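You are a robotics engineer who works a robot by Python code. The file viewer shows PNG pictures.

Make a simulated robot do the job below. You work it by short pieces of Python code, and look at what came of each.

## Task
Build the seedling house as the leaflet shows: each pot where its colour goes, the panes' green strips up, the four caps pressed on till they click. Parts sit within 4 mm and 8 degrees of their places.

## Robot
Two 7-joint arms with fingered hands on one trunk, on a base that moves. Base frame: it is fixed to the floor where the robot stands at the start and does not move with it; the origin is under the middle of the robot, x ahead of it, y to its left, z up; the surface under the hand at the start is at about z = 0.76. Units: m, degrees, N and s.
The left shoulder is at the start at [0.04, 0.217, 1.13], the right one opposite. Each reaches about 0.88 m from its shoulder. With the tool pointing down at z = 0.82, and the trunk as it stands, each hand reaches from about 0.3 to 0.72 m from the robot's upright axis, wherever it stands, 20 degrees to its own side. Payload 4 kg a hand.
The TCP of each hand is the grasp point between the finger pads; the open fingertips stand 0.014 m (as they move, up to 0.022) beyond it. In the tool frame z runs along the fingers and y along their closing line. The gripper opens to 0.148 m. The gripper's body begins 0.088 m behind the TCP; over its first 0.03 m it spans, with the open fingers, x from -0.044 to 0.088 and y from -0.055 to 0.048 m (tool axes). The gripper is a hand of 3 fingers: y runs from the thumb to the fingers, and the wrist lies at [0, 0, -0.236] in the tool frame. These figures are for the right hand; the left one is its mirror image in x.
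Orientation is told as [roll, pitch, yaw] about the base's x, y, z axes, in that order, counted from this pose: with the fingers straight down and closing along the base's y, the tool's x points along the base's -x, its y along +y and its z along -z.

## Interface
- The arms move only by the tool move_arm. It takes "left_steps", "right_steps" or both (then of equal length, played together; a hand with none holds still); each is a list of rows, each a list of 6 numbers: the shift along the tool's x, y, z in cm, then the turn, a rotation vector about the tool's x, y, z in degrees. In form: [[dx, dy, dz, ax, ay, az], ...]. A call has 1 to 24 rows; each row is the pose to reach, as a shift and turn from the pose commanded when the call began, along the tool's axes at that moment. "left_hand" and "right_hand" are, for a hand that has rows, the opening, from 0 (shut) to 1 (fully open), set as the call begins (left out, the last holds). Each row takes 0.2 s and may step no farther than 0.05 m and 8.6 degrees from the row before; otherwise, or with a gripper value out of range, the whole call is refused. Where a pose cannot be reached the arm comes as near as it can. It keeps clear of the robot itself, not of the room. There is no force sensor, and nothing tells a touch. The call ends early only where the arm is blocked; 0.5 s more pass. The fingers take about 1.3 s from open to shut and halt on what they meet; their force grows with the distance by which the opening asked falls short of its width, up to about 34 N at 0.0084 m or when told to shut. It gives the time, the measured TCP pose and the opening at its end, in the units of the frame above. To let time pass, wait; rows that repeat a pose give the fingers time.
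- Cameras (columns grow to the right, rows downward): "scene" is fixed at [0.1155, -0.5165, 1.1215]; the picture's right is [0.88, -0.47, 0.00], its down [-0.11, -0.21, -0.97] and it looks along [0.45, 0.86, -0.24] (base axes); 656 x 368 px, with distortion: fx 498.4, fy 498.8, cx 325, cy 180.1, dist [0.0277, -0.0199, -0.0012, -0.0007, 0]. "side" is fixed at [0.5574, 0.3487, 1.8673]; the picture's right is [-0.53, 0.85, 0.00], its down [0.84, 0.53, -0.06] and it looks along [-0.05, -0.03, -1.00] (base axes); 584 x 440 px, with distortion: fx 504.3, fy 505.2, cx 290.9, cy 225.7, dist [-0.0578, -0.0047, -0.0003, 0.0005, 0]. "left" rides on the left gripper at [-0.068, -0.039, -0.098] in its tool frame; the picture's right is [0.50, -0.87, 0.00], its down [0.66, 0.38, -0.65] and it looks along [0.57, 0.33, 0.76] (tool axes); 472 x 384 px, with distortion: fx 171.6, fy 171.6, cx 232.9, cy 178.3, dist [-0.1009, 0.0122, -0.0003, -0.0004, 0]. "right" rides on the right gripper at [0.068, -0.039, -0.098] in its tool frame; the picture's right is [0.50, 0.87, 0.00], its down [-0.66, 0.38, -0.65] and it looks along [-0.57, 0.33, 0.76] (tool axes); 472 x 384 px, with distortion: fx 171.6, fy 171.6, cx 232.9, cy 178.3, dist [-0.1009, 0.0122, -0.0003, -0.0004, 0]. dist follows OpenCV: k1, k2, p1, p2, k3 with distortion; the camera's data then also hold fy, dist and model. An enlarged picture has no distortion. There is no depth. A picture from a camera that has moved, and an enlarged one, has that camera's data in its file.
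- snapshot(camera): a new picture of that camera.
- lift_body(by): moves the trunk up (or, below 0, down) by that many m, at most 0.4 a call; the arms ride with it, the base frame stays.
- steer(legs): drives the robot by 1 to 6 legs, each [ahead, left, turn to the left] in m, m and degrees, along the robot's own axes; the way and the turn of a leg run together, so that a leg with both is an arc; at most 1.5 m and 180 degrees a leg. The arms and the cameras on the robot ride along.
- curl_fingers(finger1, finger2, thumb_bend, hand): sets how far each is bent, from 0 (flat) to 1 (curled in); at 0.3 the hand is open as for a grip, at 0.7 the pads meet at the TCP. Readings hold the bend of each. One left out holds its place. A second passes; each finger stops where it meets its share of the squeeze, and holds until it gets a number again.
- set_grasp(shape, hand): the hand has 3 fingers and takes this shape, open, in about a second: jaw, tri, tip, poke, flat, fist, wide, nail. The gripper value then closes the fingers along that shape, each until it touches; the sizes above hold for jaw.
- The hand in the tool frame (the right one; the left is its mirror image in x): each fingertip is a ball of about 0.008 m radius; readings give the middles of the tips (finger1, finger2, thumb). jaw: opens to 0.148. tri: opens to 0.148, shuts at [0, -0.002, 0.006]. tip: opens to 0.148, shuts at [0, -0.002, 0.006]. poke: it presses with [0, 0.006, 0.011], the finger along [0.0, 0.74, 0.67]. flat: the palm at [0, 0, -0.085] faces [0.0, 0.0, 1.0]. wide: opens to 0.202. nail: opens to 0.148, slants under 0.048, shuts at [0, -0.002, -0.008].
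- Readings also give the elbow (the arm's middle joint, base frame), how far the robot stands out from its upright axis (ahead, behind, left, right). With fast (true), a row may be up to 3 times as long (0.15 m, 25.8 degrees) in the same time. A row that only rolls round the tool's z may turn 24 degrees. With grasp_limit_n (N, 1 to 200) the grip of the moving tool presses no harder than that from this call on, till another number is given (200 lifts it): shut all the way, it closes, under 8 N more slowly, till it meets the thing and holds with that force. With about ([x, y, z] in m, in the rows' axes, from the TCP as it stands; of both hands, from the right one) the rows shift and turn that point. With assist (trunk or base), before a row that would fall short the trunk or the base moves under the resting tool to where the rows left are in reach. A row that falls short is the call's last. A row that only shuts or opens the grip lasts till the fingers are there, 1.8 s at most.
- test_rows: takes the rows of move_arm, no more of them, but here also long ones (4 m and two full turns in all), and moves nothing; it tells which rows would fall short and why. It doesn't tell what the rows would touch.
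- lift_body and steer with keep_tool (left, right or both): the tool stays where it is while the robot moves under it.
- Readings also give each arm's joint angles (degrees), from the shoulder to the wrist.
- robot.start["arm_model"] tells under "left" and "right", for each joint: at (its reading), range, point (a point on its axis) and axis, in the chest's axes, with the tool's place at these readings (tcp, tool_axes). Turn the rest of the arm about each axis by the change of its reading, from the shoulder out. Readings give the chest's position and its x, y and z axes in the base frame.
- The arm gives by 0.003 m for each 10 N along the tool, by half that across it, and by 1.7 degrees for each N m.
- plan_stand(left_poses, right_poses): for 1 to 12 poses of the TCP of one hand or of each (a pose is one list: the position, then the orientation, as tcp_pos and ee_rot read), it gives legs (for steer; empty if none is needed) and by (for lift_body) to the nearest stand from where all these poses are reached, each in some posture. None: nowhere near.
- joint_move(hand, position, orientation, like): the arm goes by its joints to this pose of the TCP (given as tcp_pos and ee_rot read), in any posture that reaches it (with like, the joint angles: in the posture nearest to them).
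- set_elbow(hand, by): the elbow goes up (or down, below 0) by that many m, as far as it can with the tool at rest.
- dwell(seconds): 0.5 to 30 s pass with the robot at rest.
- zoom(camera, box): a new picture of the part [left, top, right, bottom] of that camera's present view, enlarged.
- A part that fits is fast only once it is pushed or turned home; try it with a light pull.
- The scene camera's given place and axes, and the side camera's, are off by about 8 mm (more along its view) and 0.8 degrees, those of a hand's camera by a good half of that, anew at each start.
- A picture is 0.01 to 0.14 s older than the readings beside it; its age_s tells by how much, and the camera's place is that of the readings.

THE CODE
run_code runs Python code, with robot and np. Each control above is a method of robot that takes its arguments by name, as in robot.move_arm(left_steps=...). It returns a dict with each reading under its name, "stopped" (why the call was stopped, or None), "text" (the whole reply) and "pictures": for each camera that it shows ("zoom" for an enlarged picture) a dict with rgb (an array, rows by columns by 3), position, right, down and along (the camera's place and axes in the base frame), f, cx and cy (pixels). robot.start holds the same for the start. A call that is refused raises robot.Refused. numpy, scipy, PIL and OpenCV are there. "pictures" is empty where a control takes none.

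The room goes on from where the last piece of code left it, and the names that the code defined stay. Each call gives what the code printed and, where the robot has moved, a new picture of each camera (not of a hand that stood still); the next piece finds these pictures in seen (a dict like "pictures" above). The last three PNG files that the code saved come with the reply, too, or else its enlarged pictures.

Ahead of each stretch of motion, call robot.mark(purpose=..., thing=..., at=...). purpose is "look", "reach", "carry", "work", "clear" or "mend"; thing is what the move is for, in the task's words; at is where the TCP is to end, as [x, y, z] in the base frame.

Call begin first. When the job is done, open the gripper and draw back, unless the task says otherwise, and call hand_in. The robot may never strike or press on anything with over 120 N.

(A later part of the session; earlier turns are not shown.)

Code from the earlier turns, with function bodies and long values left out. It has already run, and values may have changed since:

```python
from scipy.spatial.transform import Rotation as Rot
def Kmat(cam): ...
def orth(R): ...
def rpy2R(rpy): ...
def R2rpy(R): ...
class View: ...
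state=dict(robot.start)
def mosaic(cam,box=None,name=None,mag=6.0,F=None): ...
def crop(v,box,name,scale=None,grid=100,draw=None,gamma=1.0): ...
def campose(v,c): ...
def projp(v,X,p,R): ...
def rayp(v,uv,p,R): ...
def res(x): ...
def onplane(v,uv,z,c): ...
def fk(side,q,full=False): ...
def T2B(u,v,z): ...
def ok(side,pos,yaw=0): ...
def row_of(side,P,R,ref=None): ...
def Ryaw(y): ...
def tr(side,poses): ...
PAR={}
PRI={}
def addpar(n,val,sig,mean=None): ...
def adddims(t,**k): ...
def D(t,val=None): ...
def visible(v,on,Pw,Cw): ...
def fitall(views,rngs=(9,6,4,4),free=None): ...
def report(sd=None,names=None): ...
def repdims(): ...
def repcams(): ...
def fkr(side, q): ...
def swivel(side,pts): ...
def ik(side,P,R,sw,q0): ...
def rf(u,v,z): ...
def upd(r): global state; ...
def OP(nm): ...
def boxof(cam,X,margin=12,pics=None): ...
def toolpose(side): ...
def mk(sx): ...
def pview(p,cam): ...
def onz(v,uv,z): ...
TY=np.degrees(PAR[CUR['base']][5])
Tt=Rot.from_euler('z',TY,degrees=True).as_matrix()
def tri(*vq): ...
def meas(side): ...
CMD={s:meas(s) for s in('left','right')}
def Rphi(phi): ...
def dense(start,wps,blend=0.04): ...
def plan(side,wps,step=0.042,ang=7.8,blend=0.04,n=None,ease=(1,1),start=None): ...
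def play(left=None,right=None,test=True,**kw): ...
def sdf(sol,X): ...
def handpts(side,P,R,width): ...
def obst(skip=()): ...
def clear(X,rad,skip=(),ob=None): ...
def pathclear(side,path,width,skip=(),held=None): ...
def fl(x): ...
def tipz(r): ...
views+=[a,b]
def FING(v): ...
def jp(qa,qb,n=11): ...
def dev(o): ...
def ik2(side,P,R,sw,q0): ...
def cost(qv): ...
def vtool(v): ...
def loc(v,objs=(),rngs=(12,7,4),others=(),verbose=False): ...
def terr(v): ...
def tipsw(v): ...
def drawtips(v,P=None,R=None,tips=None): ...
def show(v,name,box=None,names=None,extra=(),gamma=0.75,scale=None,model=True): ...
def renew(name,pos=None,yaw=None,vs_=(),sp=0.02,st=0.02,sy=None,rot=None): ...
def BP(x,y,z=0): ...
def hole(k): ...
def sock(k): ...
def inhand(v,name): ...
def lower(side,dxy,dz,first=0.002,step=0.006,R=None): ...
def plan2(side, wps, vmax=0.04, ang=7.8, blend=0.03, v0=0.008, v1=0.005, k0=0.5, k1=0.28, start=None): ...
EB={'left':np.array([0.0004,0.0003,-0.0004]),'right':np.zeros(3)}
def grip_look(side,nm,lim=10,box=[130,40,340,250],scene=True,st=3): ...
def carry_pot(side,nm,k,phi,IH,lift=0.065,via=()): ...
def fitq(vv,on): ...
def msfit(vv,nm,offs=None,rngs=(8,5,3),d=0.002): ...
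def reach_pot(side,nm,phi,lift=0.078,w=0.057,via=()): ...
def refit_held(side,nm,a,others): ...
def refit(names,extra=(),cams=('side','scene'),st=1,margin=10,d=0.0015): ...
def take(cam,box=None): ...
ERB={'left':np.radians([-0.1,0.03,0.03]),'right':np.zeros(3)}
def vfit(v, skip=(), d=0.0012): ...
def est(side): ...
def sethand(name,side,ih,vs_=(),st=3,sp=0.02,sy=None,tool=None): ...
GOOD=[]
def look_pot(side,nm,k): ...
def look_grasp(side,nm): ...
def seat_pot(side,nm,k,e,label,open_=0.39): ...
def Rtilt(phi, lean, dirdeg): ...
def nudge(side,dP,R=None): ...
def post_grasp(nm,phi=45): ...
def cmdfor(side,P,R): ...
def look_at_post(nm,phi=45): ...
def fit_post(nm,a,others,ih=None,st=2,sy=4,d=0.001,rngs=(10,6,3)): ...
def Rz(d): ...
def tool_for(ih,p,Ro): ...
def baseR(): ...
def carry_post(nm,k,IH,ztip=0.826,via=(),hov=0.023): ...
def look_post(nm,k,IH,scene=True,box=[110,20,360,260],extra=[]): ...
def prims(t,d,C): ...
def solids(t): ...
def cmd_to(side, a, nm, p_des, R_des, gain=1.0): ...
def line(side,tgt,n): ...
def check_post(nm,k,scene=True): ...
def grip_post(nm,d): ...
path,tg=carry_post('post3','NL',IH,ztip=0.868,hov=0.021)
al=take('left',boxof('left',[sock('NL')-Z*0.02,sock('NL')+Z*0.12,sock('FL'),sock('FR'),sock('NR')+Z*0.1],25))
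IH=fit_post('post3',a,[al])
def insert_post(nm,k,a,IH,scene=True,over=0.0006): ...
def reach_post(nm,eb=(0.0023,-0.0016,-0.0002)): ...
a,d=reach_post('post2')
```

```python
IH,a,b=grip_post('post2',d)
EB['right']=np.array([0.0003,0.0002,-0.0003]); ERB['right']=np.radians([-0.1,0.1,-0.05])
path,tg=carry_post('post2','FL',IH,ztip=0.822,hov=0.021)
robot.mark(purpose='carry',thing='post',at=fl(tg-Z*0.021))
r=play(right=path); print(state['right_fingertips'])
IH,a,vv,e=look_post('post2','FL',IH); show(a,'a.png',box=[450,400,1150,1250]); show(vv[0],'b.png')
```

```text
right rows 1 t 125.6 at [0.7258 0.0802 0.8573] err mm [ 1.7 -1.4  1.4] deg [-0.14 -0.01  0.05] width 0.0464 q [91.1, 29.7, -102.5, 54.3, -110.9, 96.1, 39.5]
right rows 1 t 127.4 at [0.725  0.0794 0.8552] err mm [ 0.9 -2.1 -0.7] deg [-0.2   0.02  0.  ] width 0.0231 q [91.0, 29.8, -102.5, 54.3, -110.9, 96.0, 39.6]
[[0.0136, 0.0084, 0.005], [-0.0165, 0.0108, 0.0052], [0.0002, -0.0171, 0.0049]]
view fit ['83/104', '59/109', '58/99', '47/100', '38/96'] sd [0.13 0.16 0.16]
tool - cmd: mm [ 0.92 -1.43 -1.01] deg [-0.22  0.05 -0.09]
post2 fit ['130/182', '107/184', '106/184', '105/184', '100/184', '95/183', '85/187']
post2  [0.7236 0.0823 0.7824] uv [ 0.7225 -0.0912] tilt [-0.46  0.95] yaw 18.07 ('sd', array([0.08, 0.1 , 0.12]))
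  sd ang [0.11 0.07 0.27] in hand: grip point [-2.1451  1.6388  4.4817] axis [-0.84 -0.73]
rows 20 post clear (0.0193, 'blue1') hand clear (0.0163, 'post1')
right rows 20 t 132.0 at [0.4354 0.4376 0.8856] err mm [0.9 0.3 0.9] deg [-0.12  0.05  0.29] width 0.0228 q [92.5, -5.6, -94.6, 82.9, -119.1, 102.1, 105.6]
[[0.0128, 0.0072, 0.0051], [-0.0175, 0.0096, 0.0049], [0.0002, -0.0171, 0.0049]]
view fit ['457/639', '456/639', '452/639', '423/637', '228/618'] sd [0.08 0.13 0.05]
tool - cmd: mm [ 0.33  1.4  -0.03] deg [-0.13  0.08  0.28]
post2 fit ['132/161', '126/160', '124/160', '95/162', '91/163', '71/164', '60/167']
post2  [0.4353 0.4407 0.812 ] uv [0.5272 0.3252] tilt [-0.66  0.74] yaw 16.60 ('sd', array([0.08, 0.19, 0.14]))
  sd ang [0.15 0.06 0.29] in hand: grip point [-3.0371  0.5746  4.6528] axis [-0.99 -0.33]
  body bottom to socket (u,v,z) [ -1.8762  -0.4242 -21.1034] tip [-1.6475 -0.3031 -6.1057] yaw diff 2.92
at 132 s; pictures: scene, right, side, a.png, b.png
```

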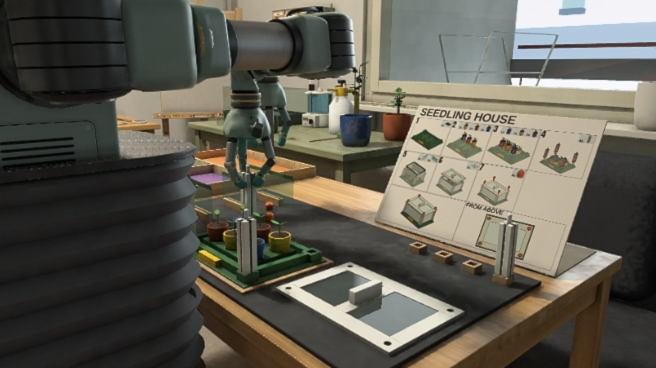

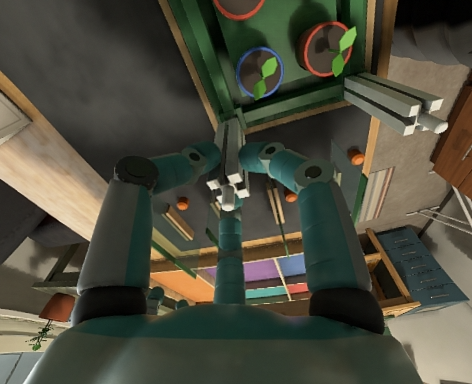

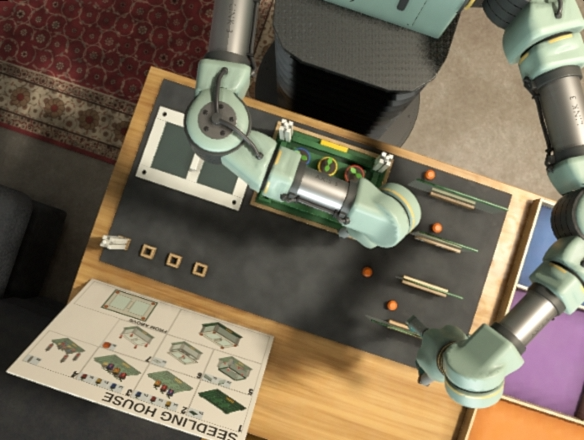

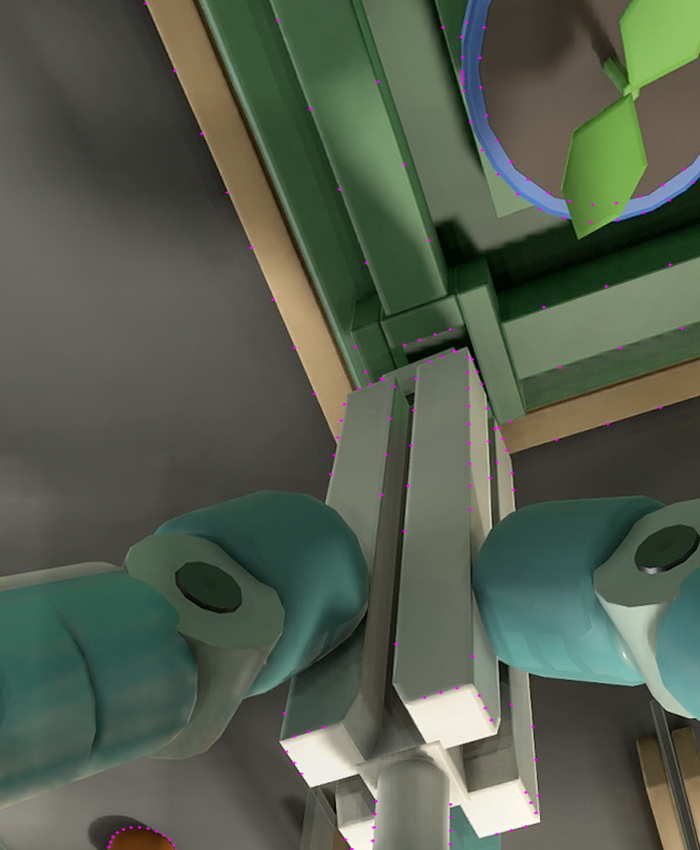

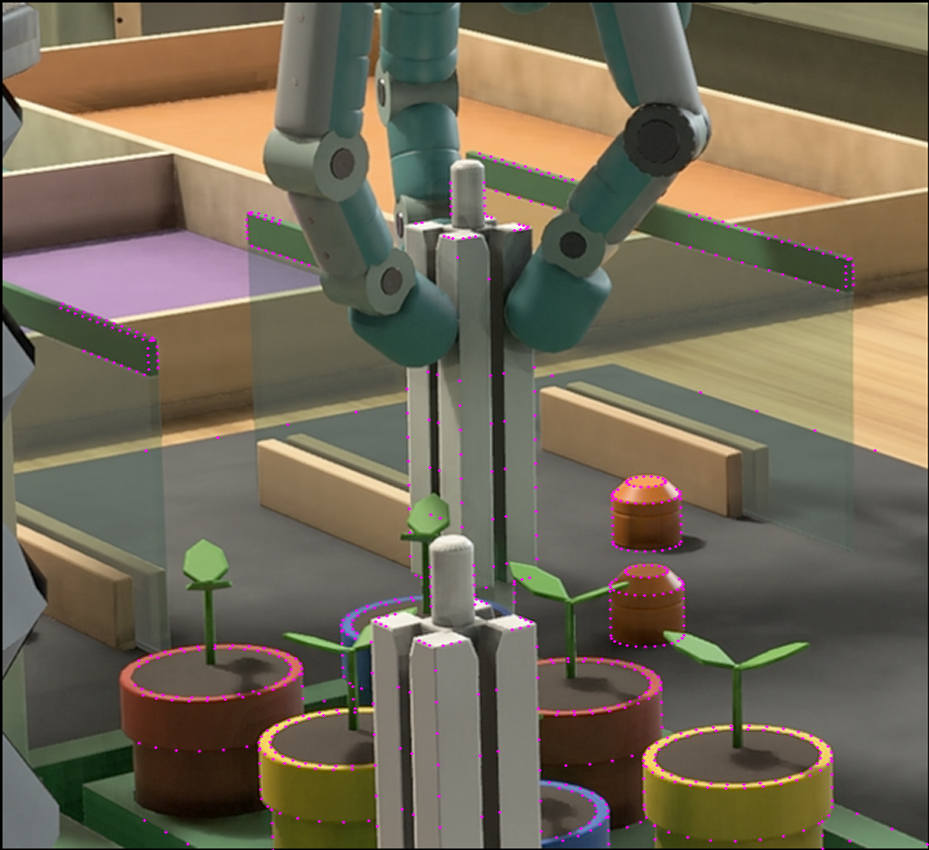

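```python
def insert_post(nm,k,a,IH,scene=True,over=0.0006):
    Pt,Rt=cmd_to('right',a,nm,sock(k),baseR()); P0=CMD['right'][0]; dz=P0[2]-Pt[2]+over
    rows=[(np.r_[Pt[:2],P0[2]-0.001],Rt)]+lower('right',Pt-P0,dz,first=0.0035,step=0.0045,R=Rt)
    r=play(right=rows)
    IH2,a,vv,e=look_post(nm,k,IH,scene=scene); gap=OP(nm)[2]-sock(k)[2]
    assert gap<0.0018,'not seated'
    robot.mark(purpose='clear',thing='post',at=fl(CMD['right'][0]))
    r=play(right=[CMD['right']],right_hand=0.32)
    return check_post(nm,k,scene)
a,vv=insert_post('post2','FL',a,IH); show(a,'a.png',box=[450,400,1150,1250])
```

```text
right rows 7 t 134.0 at [0.4321 0.4345 0.8649] err mm [ 0.3 -1.1  2. ] deg [ 0.02 -0.15 -0.09] width 0.0216 q [89.4, -4.8, -94.4, 85.3, -123.3, 101.6, 111.1]
view fit ['330/472', '330/472', '330/472', '231/470', '192/489'] sd [0.09 0.11 0.06]
tool - cmd: mm [-0.05 -0.1   1.09] deg [ 0.01 -0.14 -0.12]
post2 fit ['113/131', '113/131', '113/131', '113/131', '113/131', '113/131', '113/131']
post2  [0.4332 0.4392 0.7915] uv [0.5248 0.3242] tilt [ 0.63 -0.09] yaw 13.37 ('sd', array([0.13, 0.48, 0.14]))
  sd ang [0.32 0.09 0.31] in hand: grip point [-3.0522  0.7413  4.5786] axis [-0.67 -0.74]
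  body bottom to socket (u,v,z) [ 0.493   0.5268 -0.6011] tip [ 0.4299  0.3711 14.3979] yaw diff -0.30
right rows 1 t 135.2 at [0.4315 0.4351 0.8626] err mm [-0.3 -0.5 -0.3] deg [-0.07 -0.01 -0.1 ] width 0.0473 q [89.3, -4.9, -94.5, 85.2, -123.3, 101.5, 111.2]
view fit ['408/531', '408/531', '407/531', '405/531', '296/528'] sd [0.08 0.11 0.05]
tool - cmd: mm [-0.18 -0.07 -0.65] deg [-0.08 -0.06 -0.13]
post2 fit ['158/179', '158/179', '158/179', '102/179', '92/180']
post2  [0.4333 0.4394 0.7914] uv [0.525  0.3244] tilt [0.02 0.  ] yaw 13.35 ('sd', array([0.1 , 0.39, 0.14]))
  to socket [ 0.3713  0.3601 -0.4934]
at 135 s; pictures: scene, right, side, a.png
```

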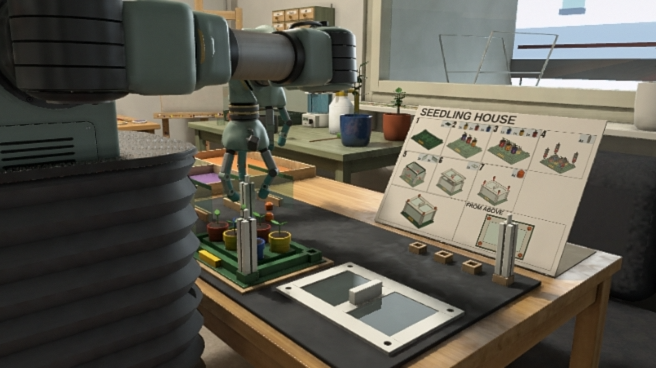

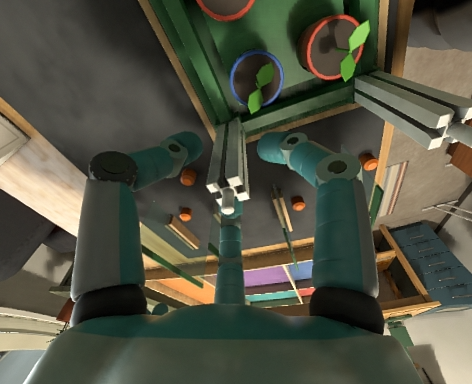

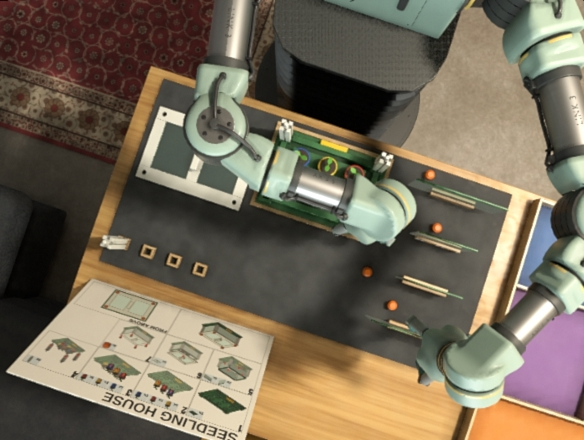

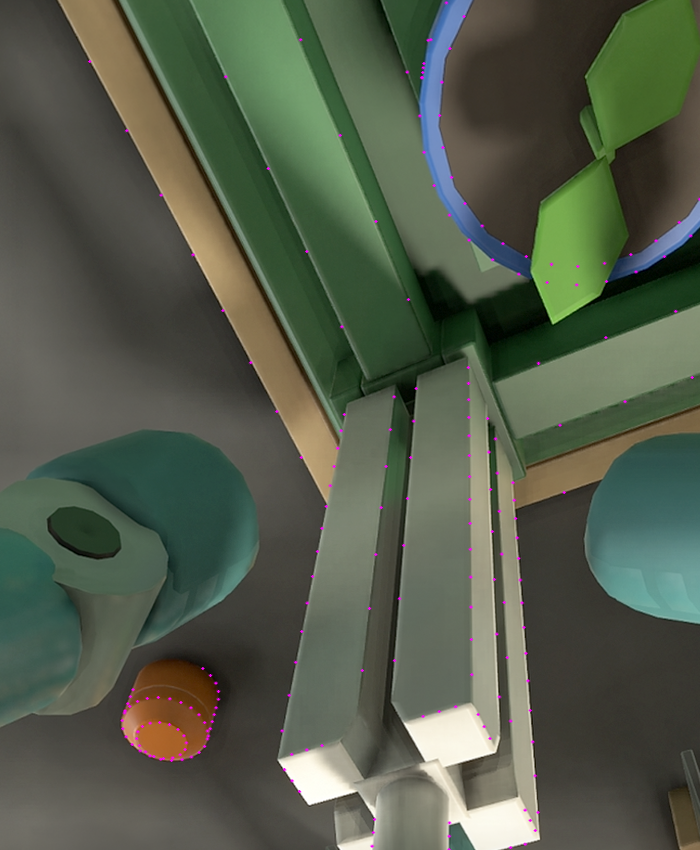

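```python
PD=0.0027
a,d=reach_post('post1',eb=(0.0015,-0.0008,-0.0003))
assert np.linalg.norm(d)<0.004
IH,a,b=grip_post('post1',d)
EB['right']=np.array([0.0005,0.0003,0.0]); ERB['right']=np.radians([-0.05,0.1,0.0])
path,tg=carry_post('post1','FR',IH,ztip=0.818,hov=0.021)
robot.mark(purpose='carry',thing='post',at=fl(tg-Z*0.021))
r=play(right=path); print(state['right_fingertips'])
IH,a,vv,e=look_post('post1','FR',IH); show(a,'a.png',box=[450,400,1150,1250]); show(vv[0],'b.png')
```

```text
21 (0.0039, 'post2') (0.0059, 'post1') (0.1298, 'roof')
right rows 21 t 139.8 at [0.7386 0.0219 0.8568] err mm [ 0.  -1.5  0.5] deg [-0.1   0.32 -0.03] width 0.0479 q [91.2, 33.1, -104.0, 48.9, -108.8, 96.2, 30.7]
view fit ['119/139', '113/138', '77/138', '61/138', '46/126'] sd [0.14 0.2  0.22]
tool - cmd: mm [-0.05 -1.67 -0.55] deg [-0.11  0.31 -0.06]
to grasp mm [1.5517 0.8736 0.2533] fit (np.float64(104.5429873970865), 116) reading err [0.0831 0.1882 1.0889]
right rows 1 t 140.3 at [0.7408 0.0228 0.8569] err mm [ 1.1 -1.2  0.5] deg [-0.01  0.31 -0.09] width 0.0479 q [91.1, 32.6, -104.0, 47.9, -108.6, 96.2, 30.1]
right rows 1 t 141.8 at [0.7409 0.0228 0.8567] err mm [ 1.2 -1.2  0.3] deg [-0.02  0.3  -0.11] width 0.0243 q [91.1, 32.6, -104.0, 47.9, -108.6, 96.2, 30.1]
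[[0.0151, 0.0086, 0.0052], [-0.0165, 0.0099, 0.0047], [-0.0006, -0.018, 0.005]]
view fit ['22/29', '22/29', '22/29', '22/29', '20/27'] sd [0.44 0.39 0.26]
tool - cmd: mm [ 1.48 -1.59 -0.1 ] deg [-0.06  0.25 -0.09]
post1 fit ['126/180', '92/184', '89/180', '87/181', '85/181', '84/180', '81/180']
post1  [0.7384 0.0242 0.7824] uv [ 0.7232 -0.1512] tilt [-0.47  0.52] yaw 16.25 ('sd', array([0.07, 0.1 , 0.13]))
  sd ang [0.11 0.06 0.27] in hand: grip point [-0.8139  3.0433  5.9455] axis [-0.66 -0.11]
rows 16 post clear (0.0269, 'base') hand clear (0.0359, 'yelA')
right rows 16 t 145.6 at [0.4868 0.2319 0.8858] err mm [ 1.5 -1.3 -0. ] deg [-0.03  0.13 -0.09] width 0.0235 q [93.3, 27.4, -96.1, 110.8, -120.3, 100.9, 99.7]
[[0.0146, 0.0088, 0.0051], [-0.0172, 0.0098, 0.0051], [-0.0006, -0.018, 0.005]]
view fit ['335/479', '334/479', '332/479', '331/478', '260/480'] sd [0.14 0.14 0.07]
tool - cmd: mm [ 0.99 -0.8  -0.07] deg [0.03 0.06 0.06]
post1 fit ['160/194', '160/194', '160/194', '160/194', '160/194', '160/194', '139/194']
post1  [0.4839 0.2347 0.8132] uv [0.5257 0.1135] tilt [0.   1.19] yaw 14.05 ('sd', array([0.07, 0.15, 0.11]))
  sd ang [0.12 0.06 0.27] in hand: grip point [-1.219   2.1146  4.6088] axis [-0.83 -1.02]
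  body bottom to socket (u,v,z) [ -0.3448   0.8495 -22.2861] tip [-0.0424  0.7751 -7.2893] yaw diff 0.38
at 146 s; pictures: scene, right, side, a.png, b.png
```

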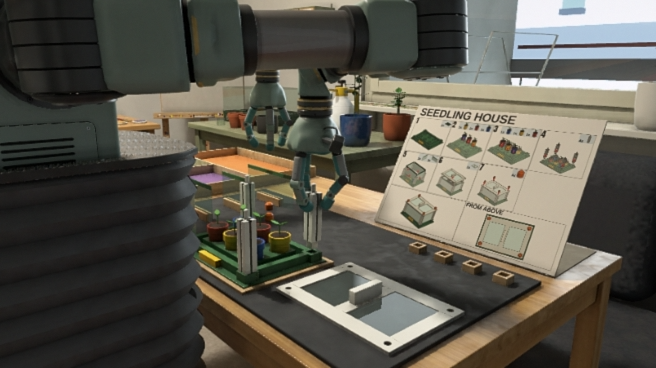

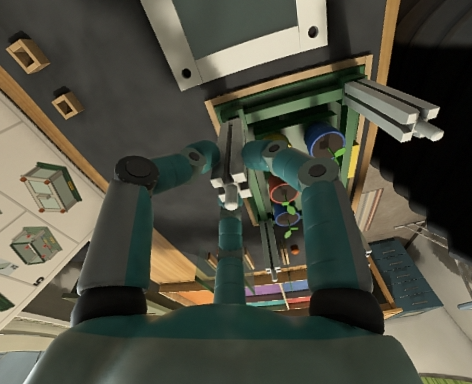

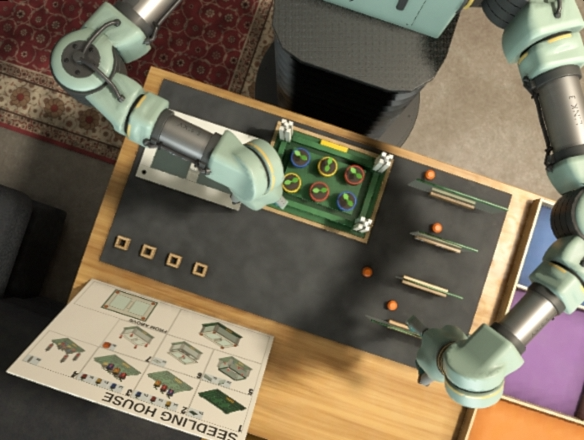

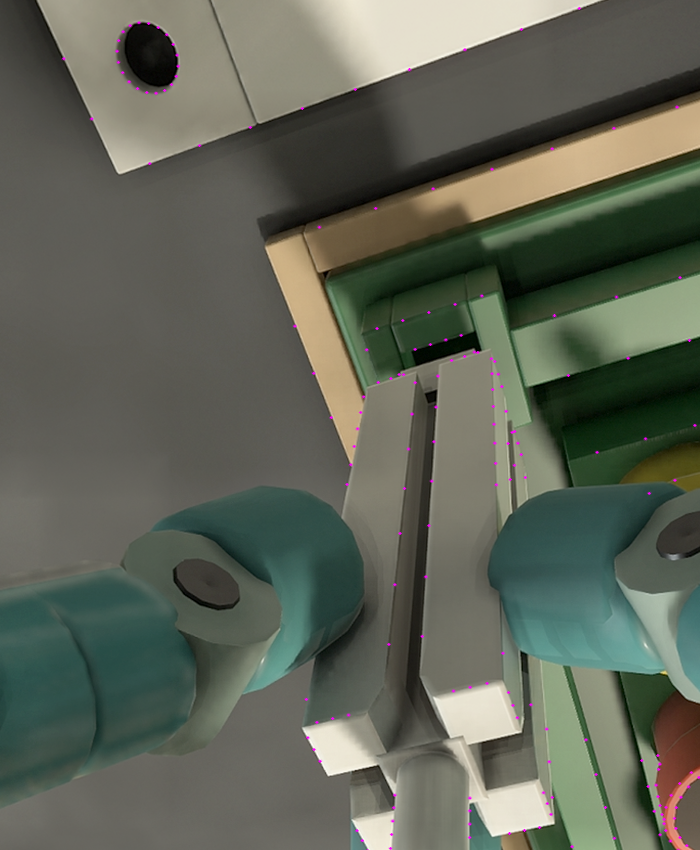

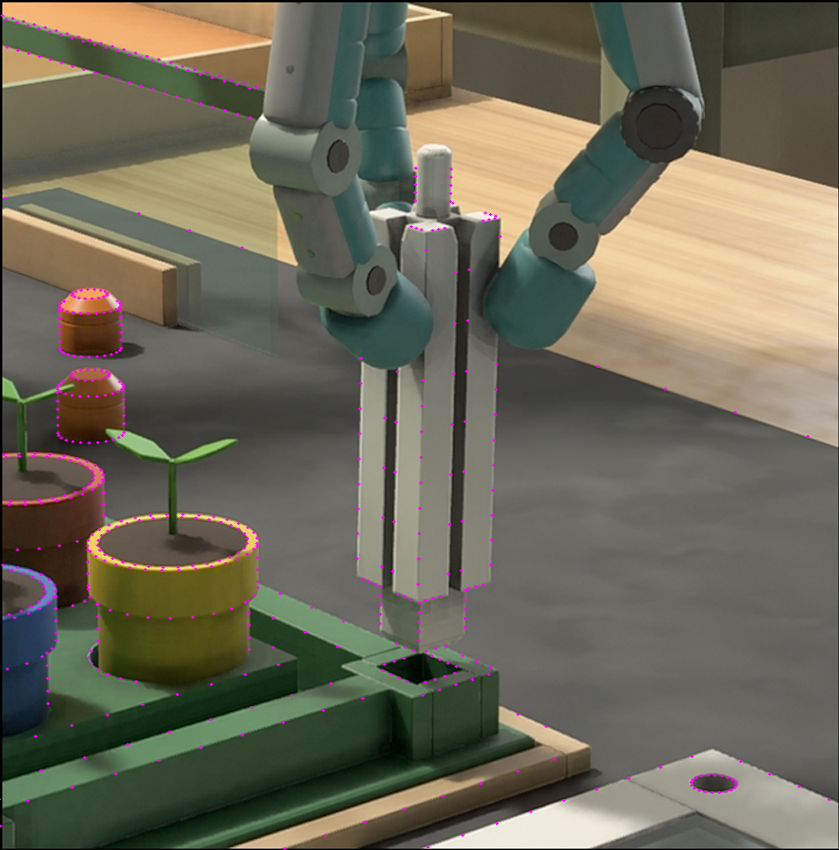

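```python
a,vv=insert_post('post1','FR',a,IH); show(vv[0],'b.png')
al=take('left',[100,20,370,300]); vfit(al,d=0.002); terr(al); show(al,'a.png',extra=drawtips(al))
```

```text
right rows 7 t 147.3 at [0.4847 0.2322 0.8645] err mm [ 1.4 -1.8  1.5] deg [-0.08  0.2   0.12] width 0.0234 q [91.1, 26.9, -97.3, 111.7, -123.5, 99.4, 102.4]
view fit ['289/409', '287/409', '287/409', '227/415', '148/402'] sd [0.15 0.13 0.07]
tool - cmd: mm [ 0.36 -0.56  0.96] deg [-0.08  0.17  0.09]
post1 fit ['126/149', '126/149', '126/149', '126/149', '126/149', '125/149', '120/161']
post1  [0.4828 0.2354 0.7919] uv [0.5248 0.1145] tilt [-0.01 -0.07] yaw 13.38 ('sd', array([0.1 , 0.28, 0.18]))
  sd ang [0.24 0.08 0.3 ] in hand: grip point [-1.0664  1.917   4.065 ] axis [-0.64 -0.92]
  body bottom to socket (u,v,z) [ 0.4827 -0.1056 -0.9642] tip [ 0.4665 -0.0984 14.0358] yaw diff -0.29
right rows 1 t 149.1 at [0.4843 0.2328 0.8644] err mm [ 1.  -1.2  1.4] deg [-0.    0.21  0.16] width 0.0471 q [91.0, 26.9, -97.4, 111.6, -123.6, 99.2, 102.2]
view fit ['366/487', '365/489', '365/487', '190/504', '169/477'] sd [0.13 0.1  0.07]
tool - cmd: mm [ 1.21 -0.87 -0.27] deg [-0.08  0.11  0.12]
post1 fit ['167/191', '166/191', '166/191', '131/191', '83/192']
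post1  [0.4829 0.2354 0.7913] uv [0.5249 0.1144] tilt [-0.28 -0.1 ] yaw 13.31 ('sd', array([0.08, 0.25, 0.13]))
  to socket [ 0.401  -0.0464 -0.3705]
view fit ['757/964', '753/963', '665/973', '408/965', '213/912'] sd [0.08 0.1  0.09]
tool - cmd: mm [-0.29  0.81 -2.74] deg [-0.12 -0.04 -0.19]
at 149 s; pictures: scene, right, side, b.png, a.png
```

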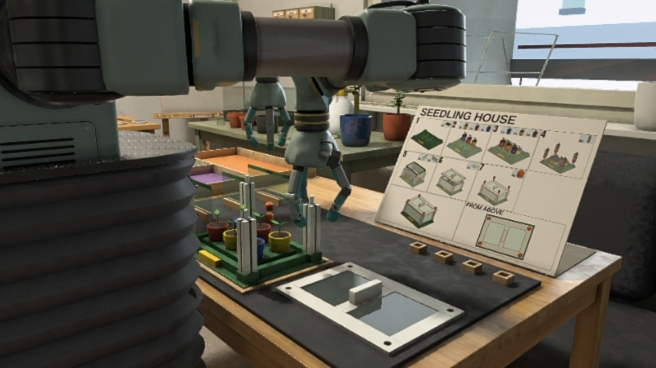

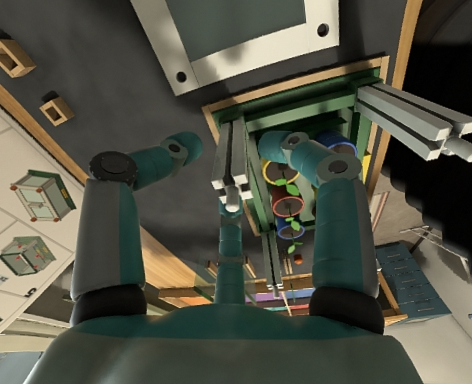

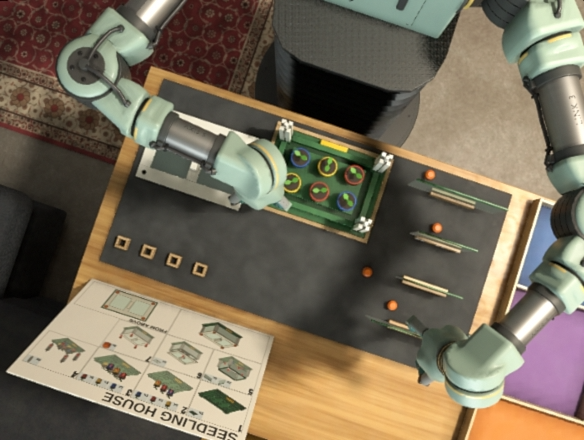

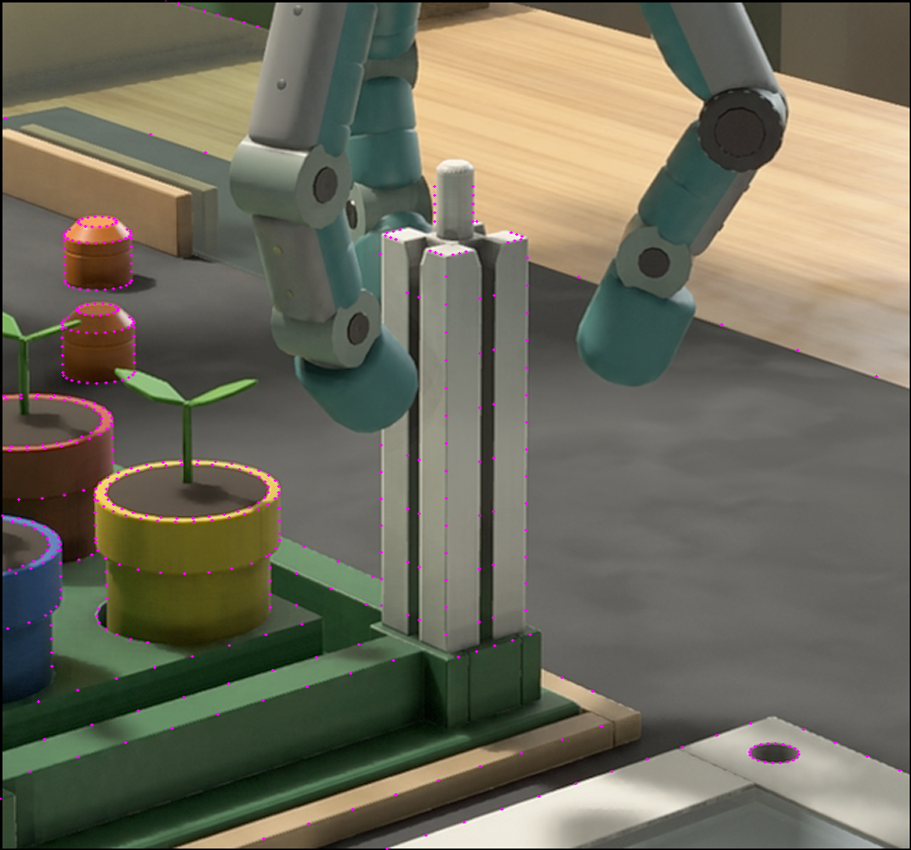

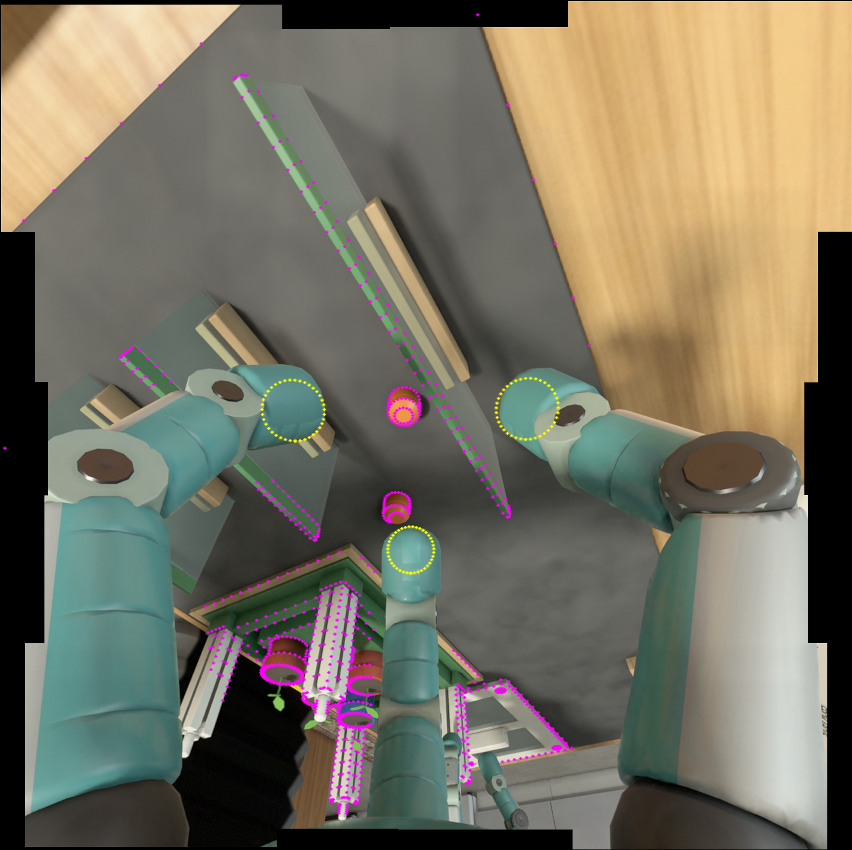

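```python
_prims1=prims
def prims(t,d,C):
    P,T=_prims1(t,d,C)
    if t in('paneL','paneS'):
        l,k,s,h=d['l'],d['t'],d['s'],d['h']; E=[]
        d0=C[0]>0
        for j in(-1,1):
            for i in(-1,1): E.append(seg((i*k,j*l,-s),(i*k,j*l,-h),12,0.04))
        for i in(-1,1): E.append(seg((i*k,-l,-h),(i*k,l,-h),24,0.02))
        P=np.vstack([P]+[e[0] for e in E]); T=np.vstack([T]+[e[1] for e in E])
    return P,T
PY=-0.0031; PZ=0.012
def pane_grasp(nm,phi=90):
    p,Ro=opose(PAR[CUR[nm]]); R=Rot.from_euler('z',PAR[CUR[nm]][5]-np.radians(TY)).as_matrix()@Rphi(phi); return p-Ro[:,2]*PZ-R@np.array([0,PY,0.006]),R
TY=np.degrees(PAR[CUR['base']][5]); Tt=Rot.from_euler('z',TY,degrees=True).as_matrix()
EB['left']=np.array([0.0002,0.0006,-0.0008]); ERB['left']=np.radians([-0.12,-0.06,-0.1])
tg,Rg=cmdfor('left',*pane_grasp('pane4'))
P0,Rc_=CMD['right']; parkR=T2B(0.493,-0.085,0.94)
pr=plan2('right',[(np.r_[P0[:2],0.94],Rc_),(parkR,Rphi(45))],blend=0.02,v1=0.012,k1=0.5)
pl=plan2('left',[(tg,Rg)],v0=0.012); pl=[CMD['left']]*max(0,len(pr)-len(pl))+pl
print(len(pr),pathclear('right',pr,0.047),pathclear('left',pl,0.037))
robot.mark(purpose='reach',thing='long pane',at=fl(tg))
r=play(left=pl,right=pr,left_hand=0.25)
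def look_at_pane(nm):
    a=take('left',[40,0,420,290]); vfit(a); e=terr(a); GOOD.append(a); P,R=vtool(a); Pg,Rg=pane_grasp(nm); d=Pg-P
    print('to grasp (u,v,z) mm',Tt.T@d*1000,'rot',Rot.from_matrix(Rg@R.T).as_rotvec(degrees=True).round(2),'fit',fitq([a],CUR[nm]),'reading err',(meas('left')[0]-P)*1000); return a,d
a,d=look_at_pane('pane4'); show(a,'a.png',extra=drawtips(a)); P,R=vtool(a)
b=take('scene',[235,140,310,215]); show(b,'b.png',extra=drawtips(b,P,R,a.tips))
```

```text
10 (0.0061, 'post1') (0.0036, 'pane4')
left rows 10 t 152.2 at [0.5617 0.6504 0.8489] err mm [ 0.3 -0.6  0.2] deg [-0.26 -0.2  -0.26] width 0.0356 q [89.0, 35.5, -97.2, 63.0, 122.6, -99.5, -122.2]
right rows 10 t 152.2 at [0.5005 0.0316 0.9389] err mm [ 1.4 -2.3 -1.1] deg [-0.02  0.18  0.07] width 0.0471 q [103.2, 58.9, -99.5, 121.3, -116.4, 105.6, 73.4]
view fit ['501/891', '497/890', '454/889', '400/891', '254/889'] sd [0.06 0.08 0.07]
tool - cmd: mm [0.26 0.64 0.6 ] deg [-0.23 -0.14 -0.3 ]
to grasp (u,v,z) mm [-0.0712 -0.0235 -1.3966] rot [0.11 0.08 0.2 ] fit (np.float64(90.10885186510181), 184) reading err [-0.0069 -1.2358 -0.4328]
at 152 s; pictures: scene, right, left, side, a.png, b.png
```

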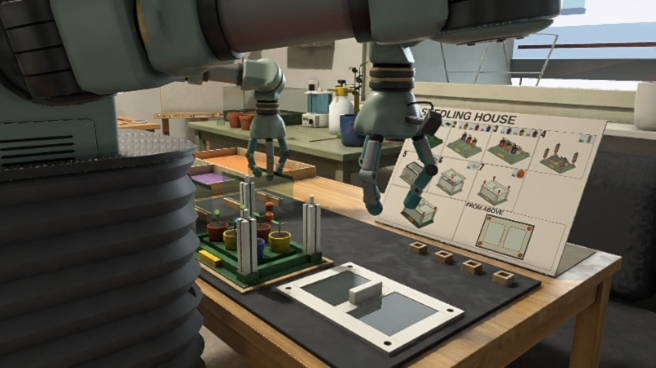

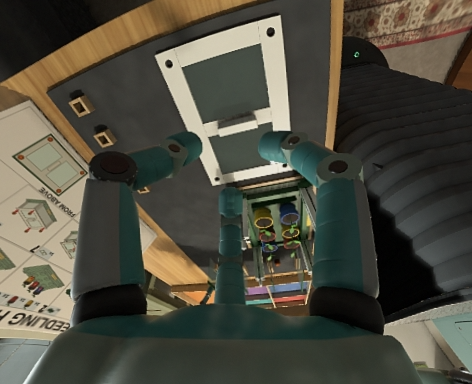

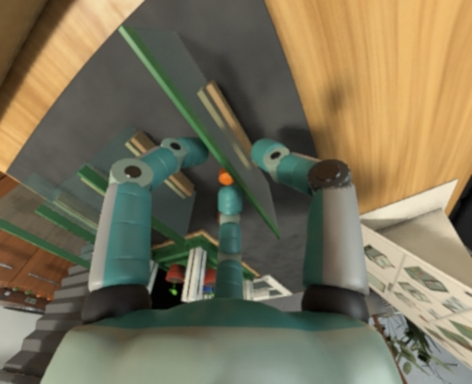

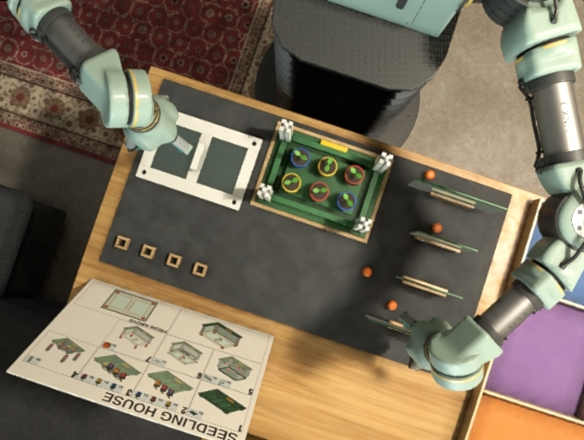

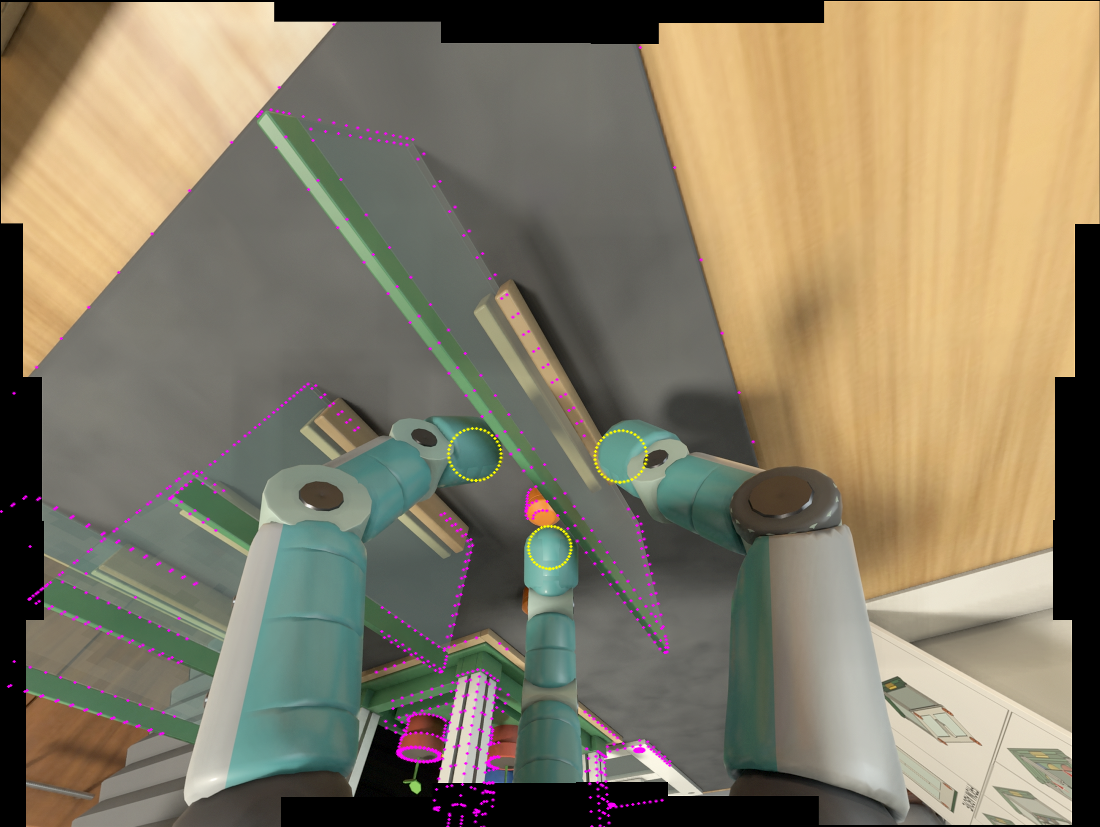

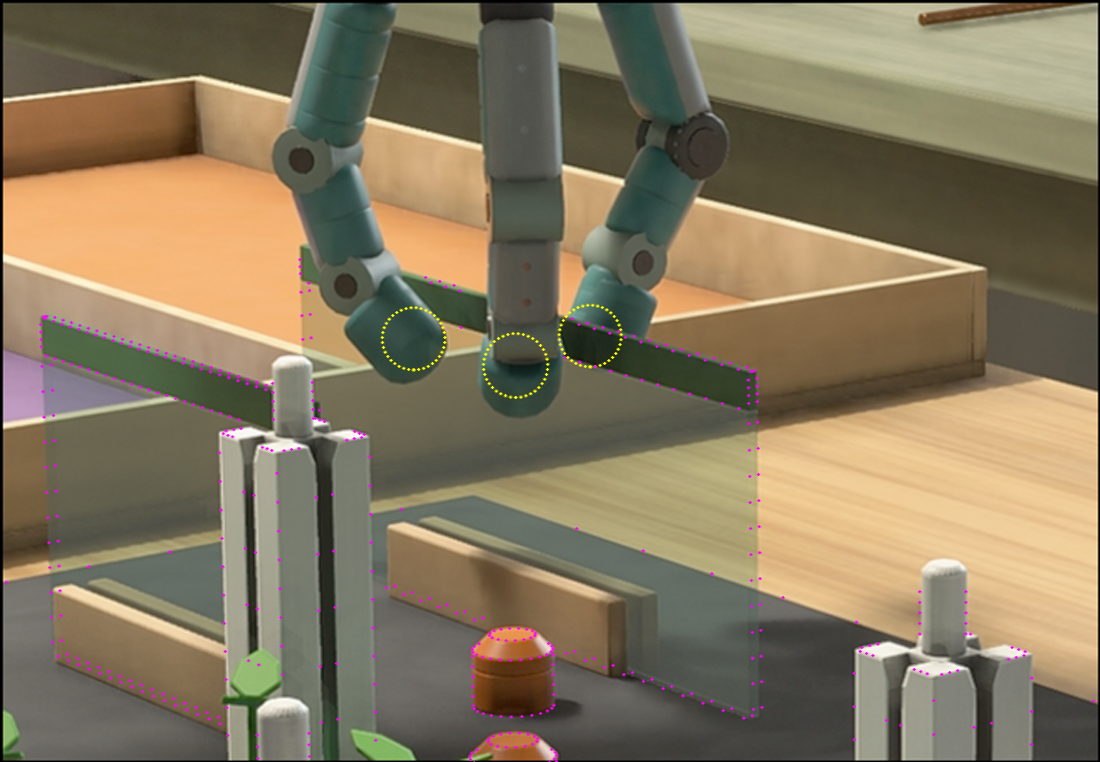

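```python
_search0=search
def search(v,on,rng,thr=None):
    return _search0(v,on,rng,thr=(1.0 if OT[on][:4]=='pane' else 2.0) if thr is None else thr)
for i in'1234':
    PAR[CUR['pane'+i]][3:5]=0; PRI[CUR['pane'+i]][1][3:5]=np.radians(0.3)
pv=[v for v in views+GOOD+[al,b] if v.cam!='right' or v.name in('right0','right1')]
keys=[CUR['pane'+i] for i in'1234']
for rg in(6,4,3):
    keep={id(v):v.obs for v in pv}
    for v in pv: v.obs={k:search(v,k,rg) for k in keys}
    sd=solve(pv,keys+['dim_paneL','dim_paneS'],iters=3,verbose=True)
    for v in pv: keep[id(v)].update(v.obs); v.obs=keep[id(v)]
report(sd,['pane'+i for i in'1234']); print(D('paneL'),D('paneS'))
vfit(a); P,R=vtool(a); Pg,Rg=pane_grasp('pane4'); print('to grasp',Tt.T@(Pg-P)*1000)
show(a,'a.png',box=[650,250,1450,850],names=['pane4']); show(a,'b.png',box=[650,250,1450,850],model=False); show(a,'c.png',box=[1550,1350,2000,1850],names=['pane4'])
```

```text
n 4776 median|r| 0.58
n 4695 median|r| 0.5
n 4590 median|r| 0.45
pane1  [0.2724 0.581  0.8541] uv [0.402  0.5001] tilt [0.   0.09] yaw 13.69 ('sd', array([0.03, 0.07, 0.05]))
pane2  [0.3697 0.6046 0.854 ] uv [0.5022 0.5001] tilt [ 0.01 -0.04] yaw 13.68 ('sd', array([0.02, 0.05, 0.03]))
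pane3  [0.467  0.6283 0.8539] uv [0.6023 0.5001] tilt [-0.04 -0.21] yaw 13.67 ('sd', array([0.02, 0.04, 0.03]))
pane4  [0.5645 0.6521 0.8539] uv [0.7027 0.5001] tilt [-0.06  0.03] yaw 13.67 ('sd', array([0.02, 0.05, 0.04]))
{'l': np.float64(0.09916876395609732), 't': np.float64(0.001364164950107132), 's': np.float64(0.009661462983576346), 'h': np.float64(0.08822100097423179)} {'l': np.float64(0.06206820286293362), 't': np.float64(0.0013685793093067824), 's': np.float64(0.009551107007447414), 'h': np.float64(0.08790386638907113)}
view fit ['602/889', '602/888', '598/889', '597/889', '573/892'] sd [0.06 0.07 0.05]
to grasp [-0.2682 -0.2587 -1.4303]
at 152 s; pictures: a.png, b.png, c.png
```

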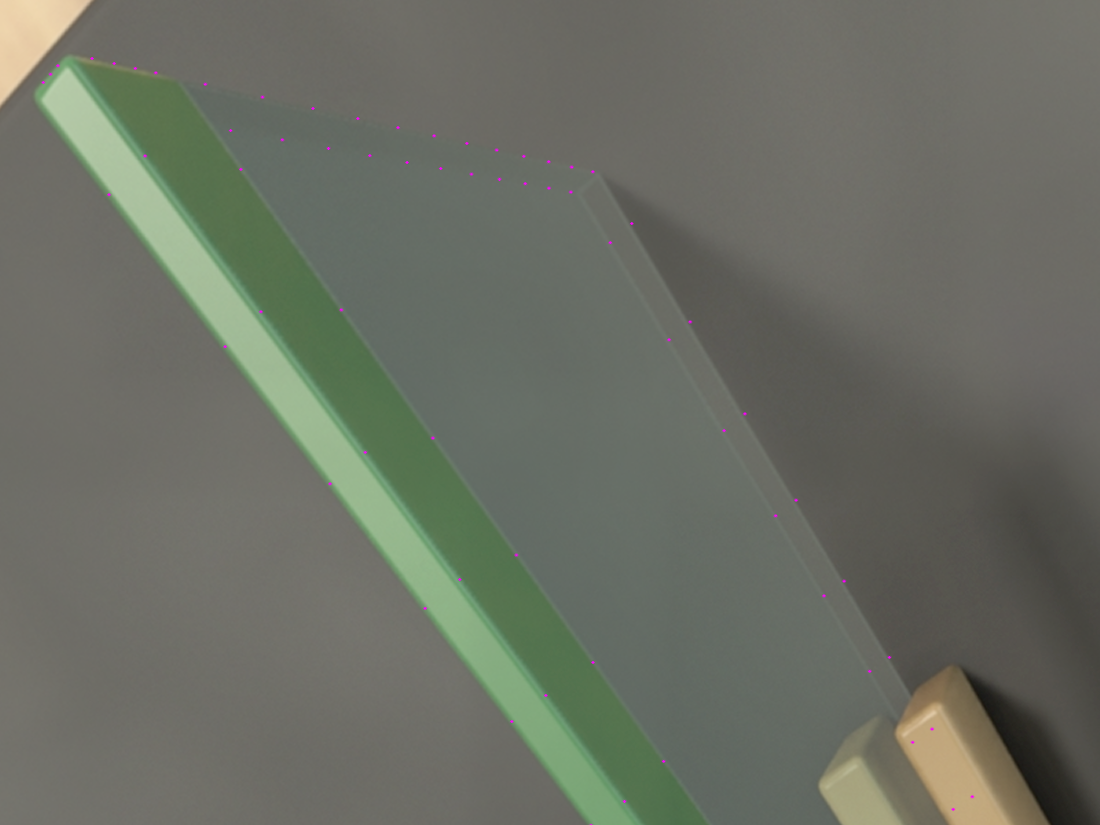

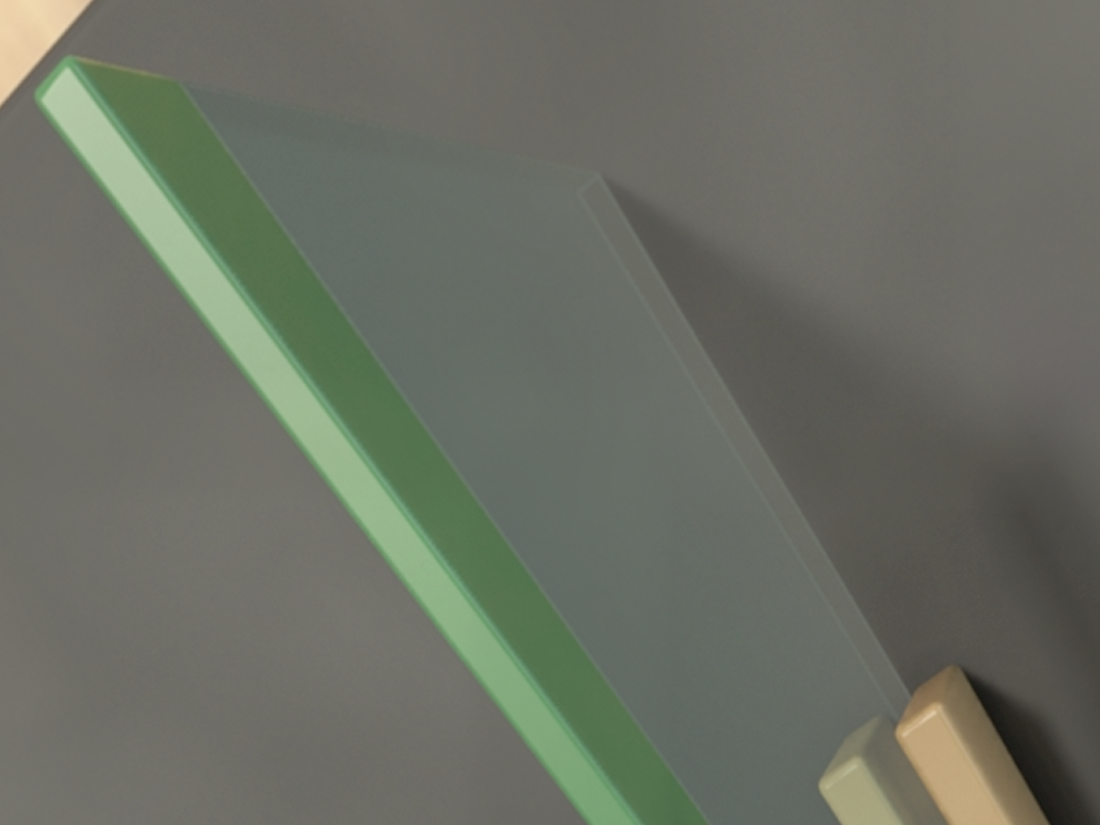

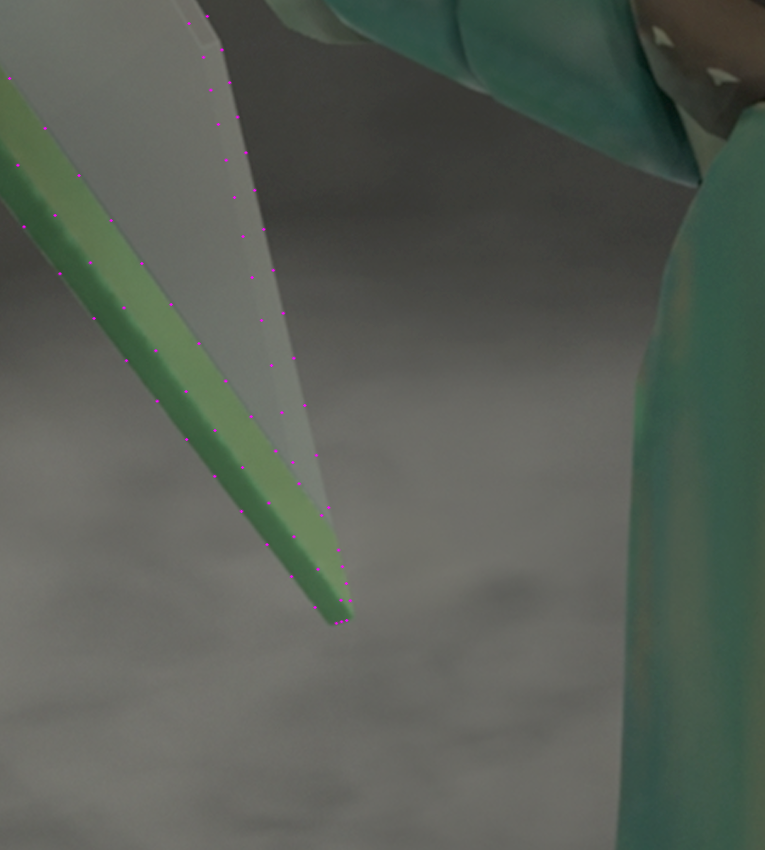

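```python
def fit_pane(nm,a,others,ih=None,st=4,sy=4,offs=None,rngs=(16,9,5,3)):
    vv=[a]+others
    if ih is None: renew(nm,vs_=vv,st=st,sy=sy,sp=0.005,rot=PAR[CUR[nm]][3:5])
    else: sethand(nm,a.cam,ih,vs_=vv,st=st,sy=sy,sp=0.005,tool=vtool(a))
    p,Ro=opose(PAR[CUR[nm]]); n,l=Ro[:,0],Ro[:,1]; rd=np.radians
    offs=offs or [np.zeros(6)]+[np.r_[n*0.002*s,0,0,0] for s in(-1,1)]+[np.r_[0,0,0,l[:2]*rd(2)*s,0] for s in(-1,1)]+[np.r_[0,0,0,0,0,rd(1.5)*s] for s in(-1,1)]
    sd=msfit(vv,nm,offs=offs,rngs=rngs); report(sd,[nm]); ih=inhand(a,nm); Ri=ih[1]
    print('  sd ang',np.degrees(sd[CUR[nm]][3:]).round(2),'in hand: grip point',(ih[0]-Ri[:,2]*PZ)*1000,'up axis',np.degrees(Ri[:2,2]).round(2),'yaw in hand %.2f'%np.degrees(np.arcsin(Ri[1,1]))); return ih
r=play(left=[CMD['left']],left_hand=0.03,grasp_limit_n=20); print(state['left_fingertips'],state['left_bend'])
a=take('left',[90,10,330,270]); b=take('scene',[235,140,310,215]); vfit(a,['pane4']); terr(a)
IH=fit_pane('pane4',a,[b]); P,R=vtool(a)
show(a,'a.png',extra=drawtips(a)); show(b,'b.png',extra=drawtips(b,P,R,a.tips))
```

```text
left rows 1 t 153.8 at [0.5618 0.6505 0.8488] err mm [ 0.3 -0.5  0.1] deg [-0.26 -0.21 -0.28] width 0.0089 q [89.0, 35.5, -97.2, 63.0, 122.6, -99.4, -122.2]
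[[-0.0044, 0.0046, 0.0031], [0.006, 0.0036, 0.0026], [0.0, -0.0098, 0.0041]] [0.71, 0.71, 0.68]
view fit ['267/442', '267/442', '266/442', '182/447', '114/397'] sd [0.14 0.12 0.1 ]
tool - cmd: mm [0.16 0.63 0.43] deg [-0.21 -0.18 -0.31]
pane4 fit ['207/278', '202/278', '189/279', '164/282', '128/280', '122/274', '112/273']
pane4  [0.5646 0.6517 0.8544] uv [0.7027 0.4997] tilt [-0.04  0.48] yaw 13.70 ('sd', array([0.06, 0.09, 0.08]))
  sd ang [0.06 0.07 0.03] in hand: grip point [ 0.6102 -2.7755  6.7903] up axis [ 0.19 -0.57] yaw in hand 0.21
at 154 s; pictures: scene, left, side, a.png, b.png
```

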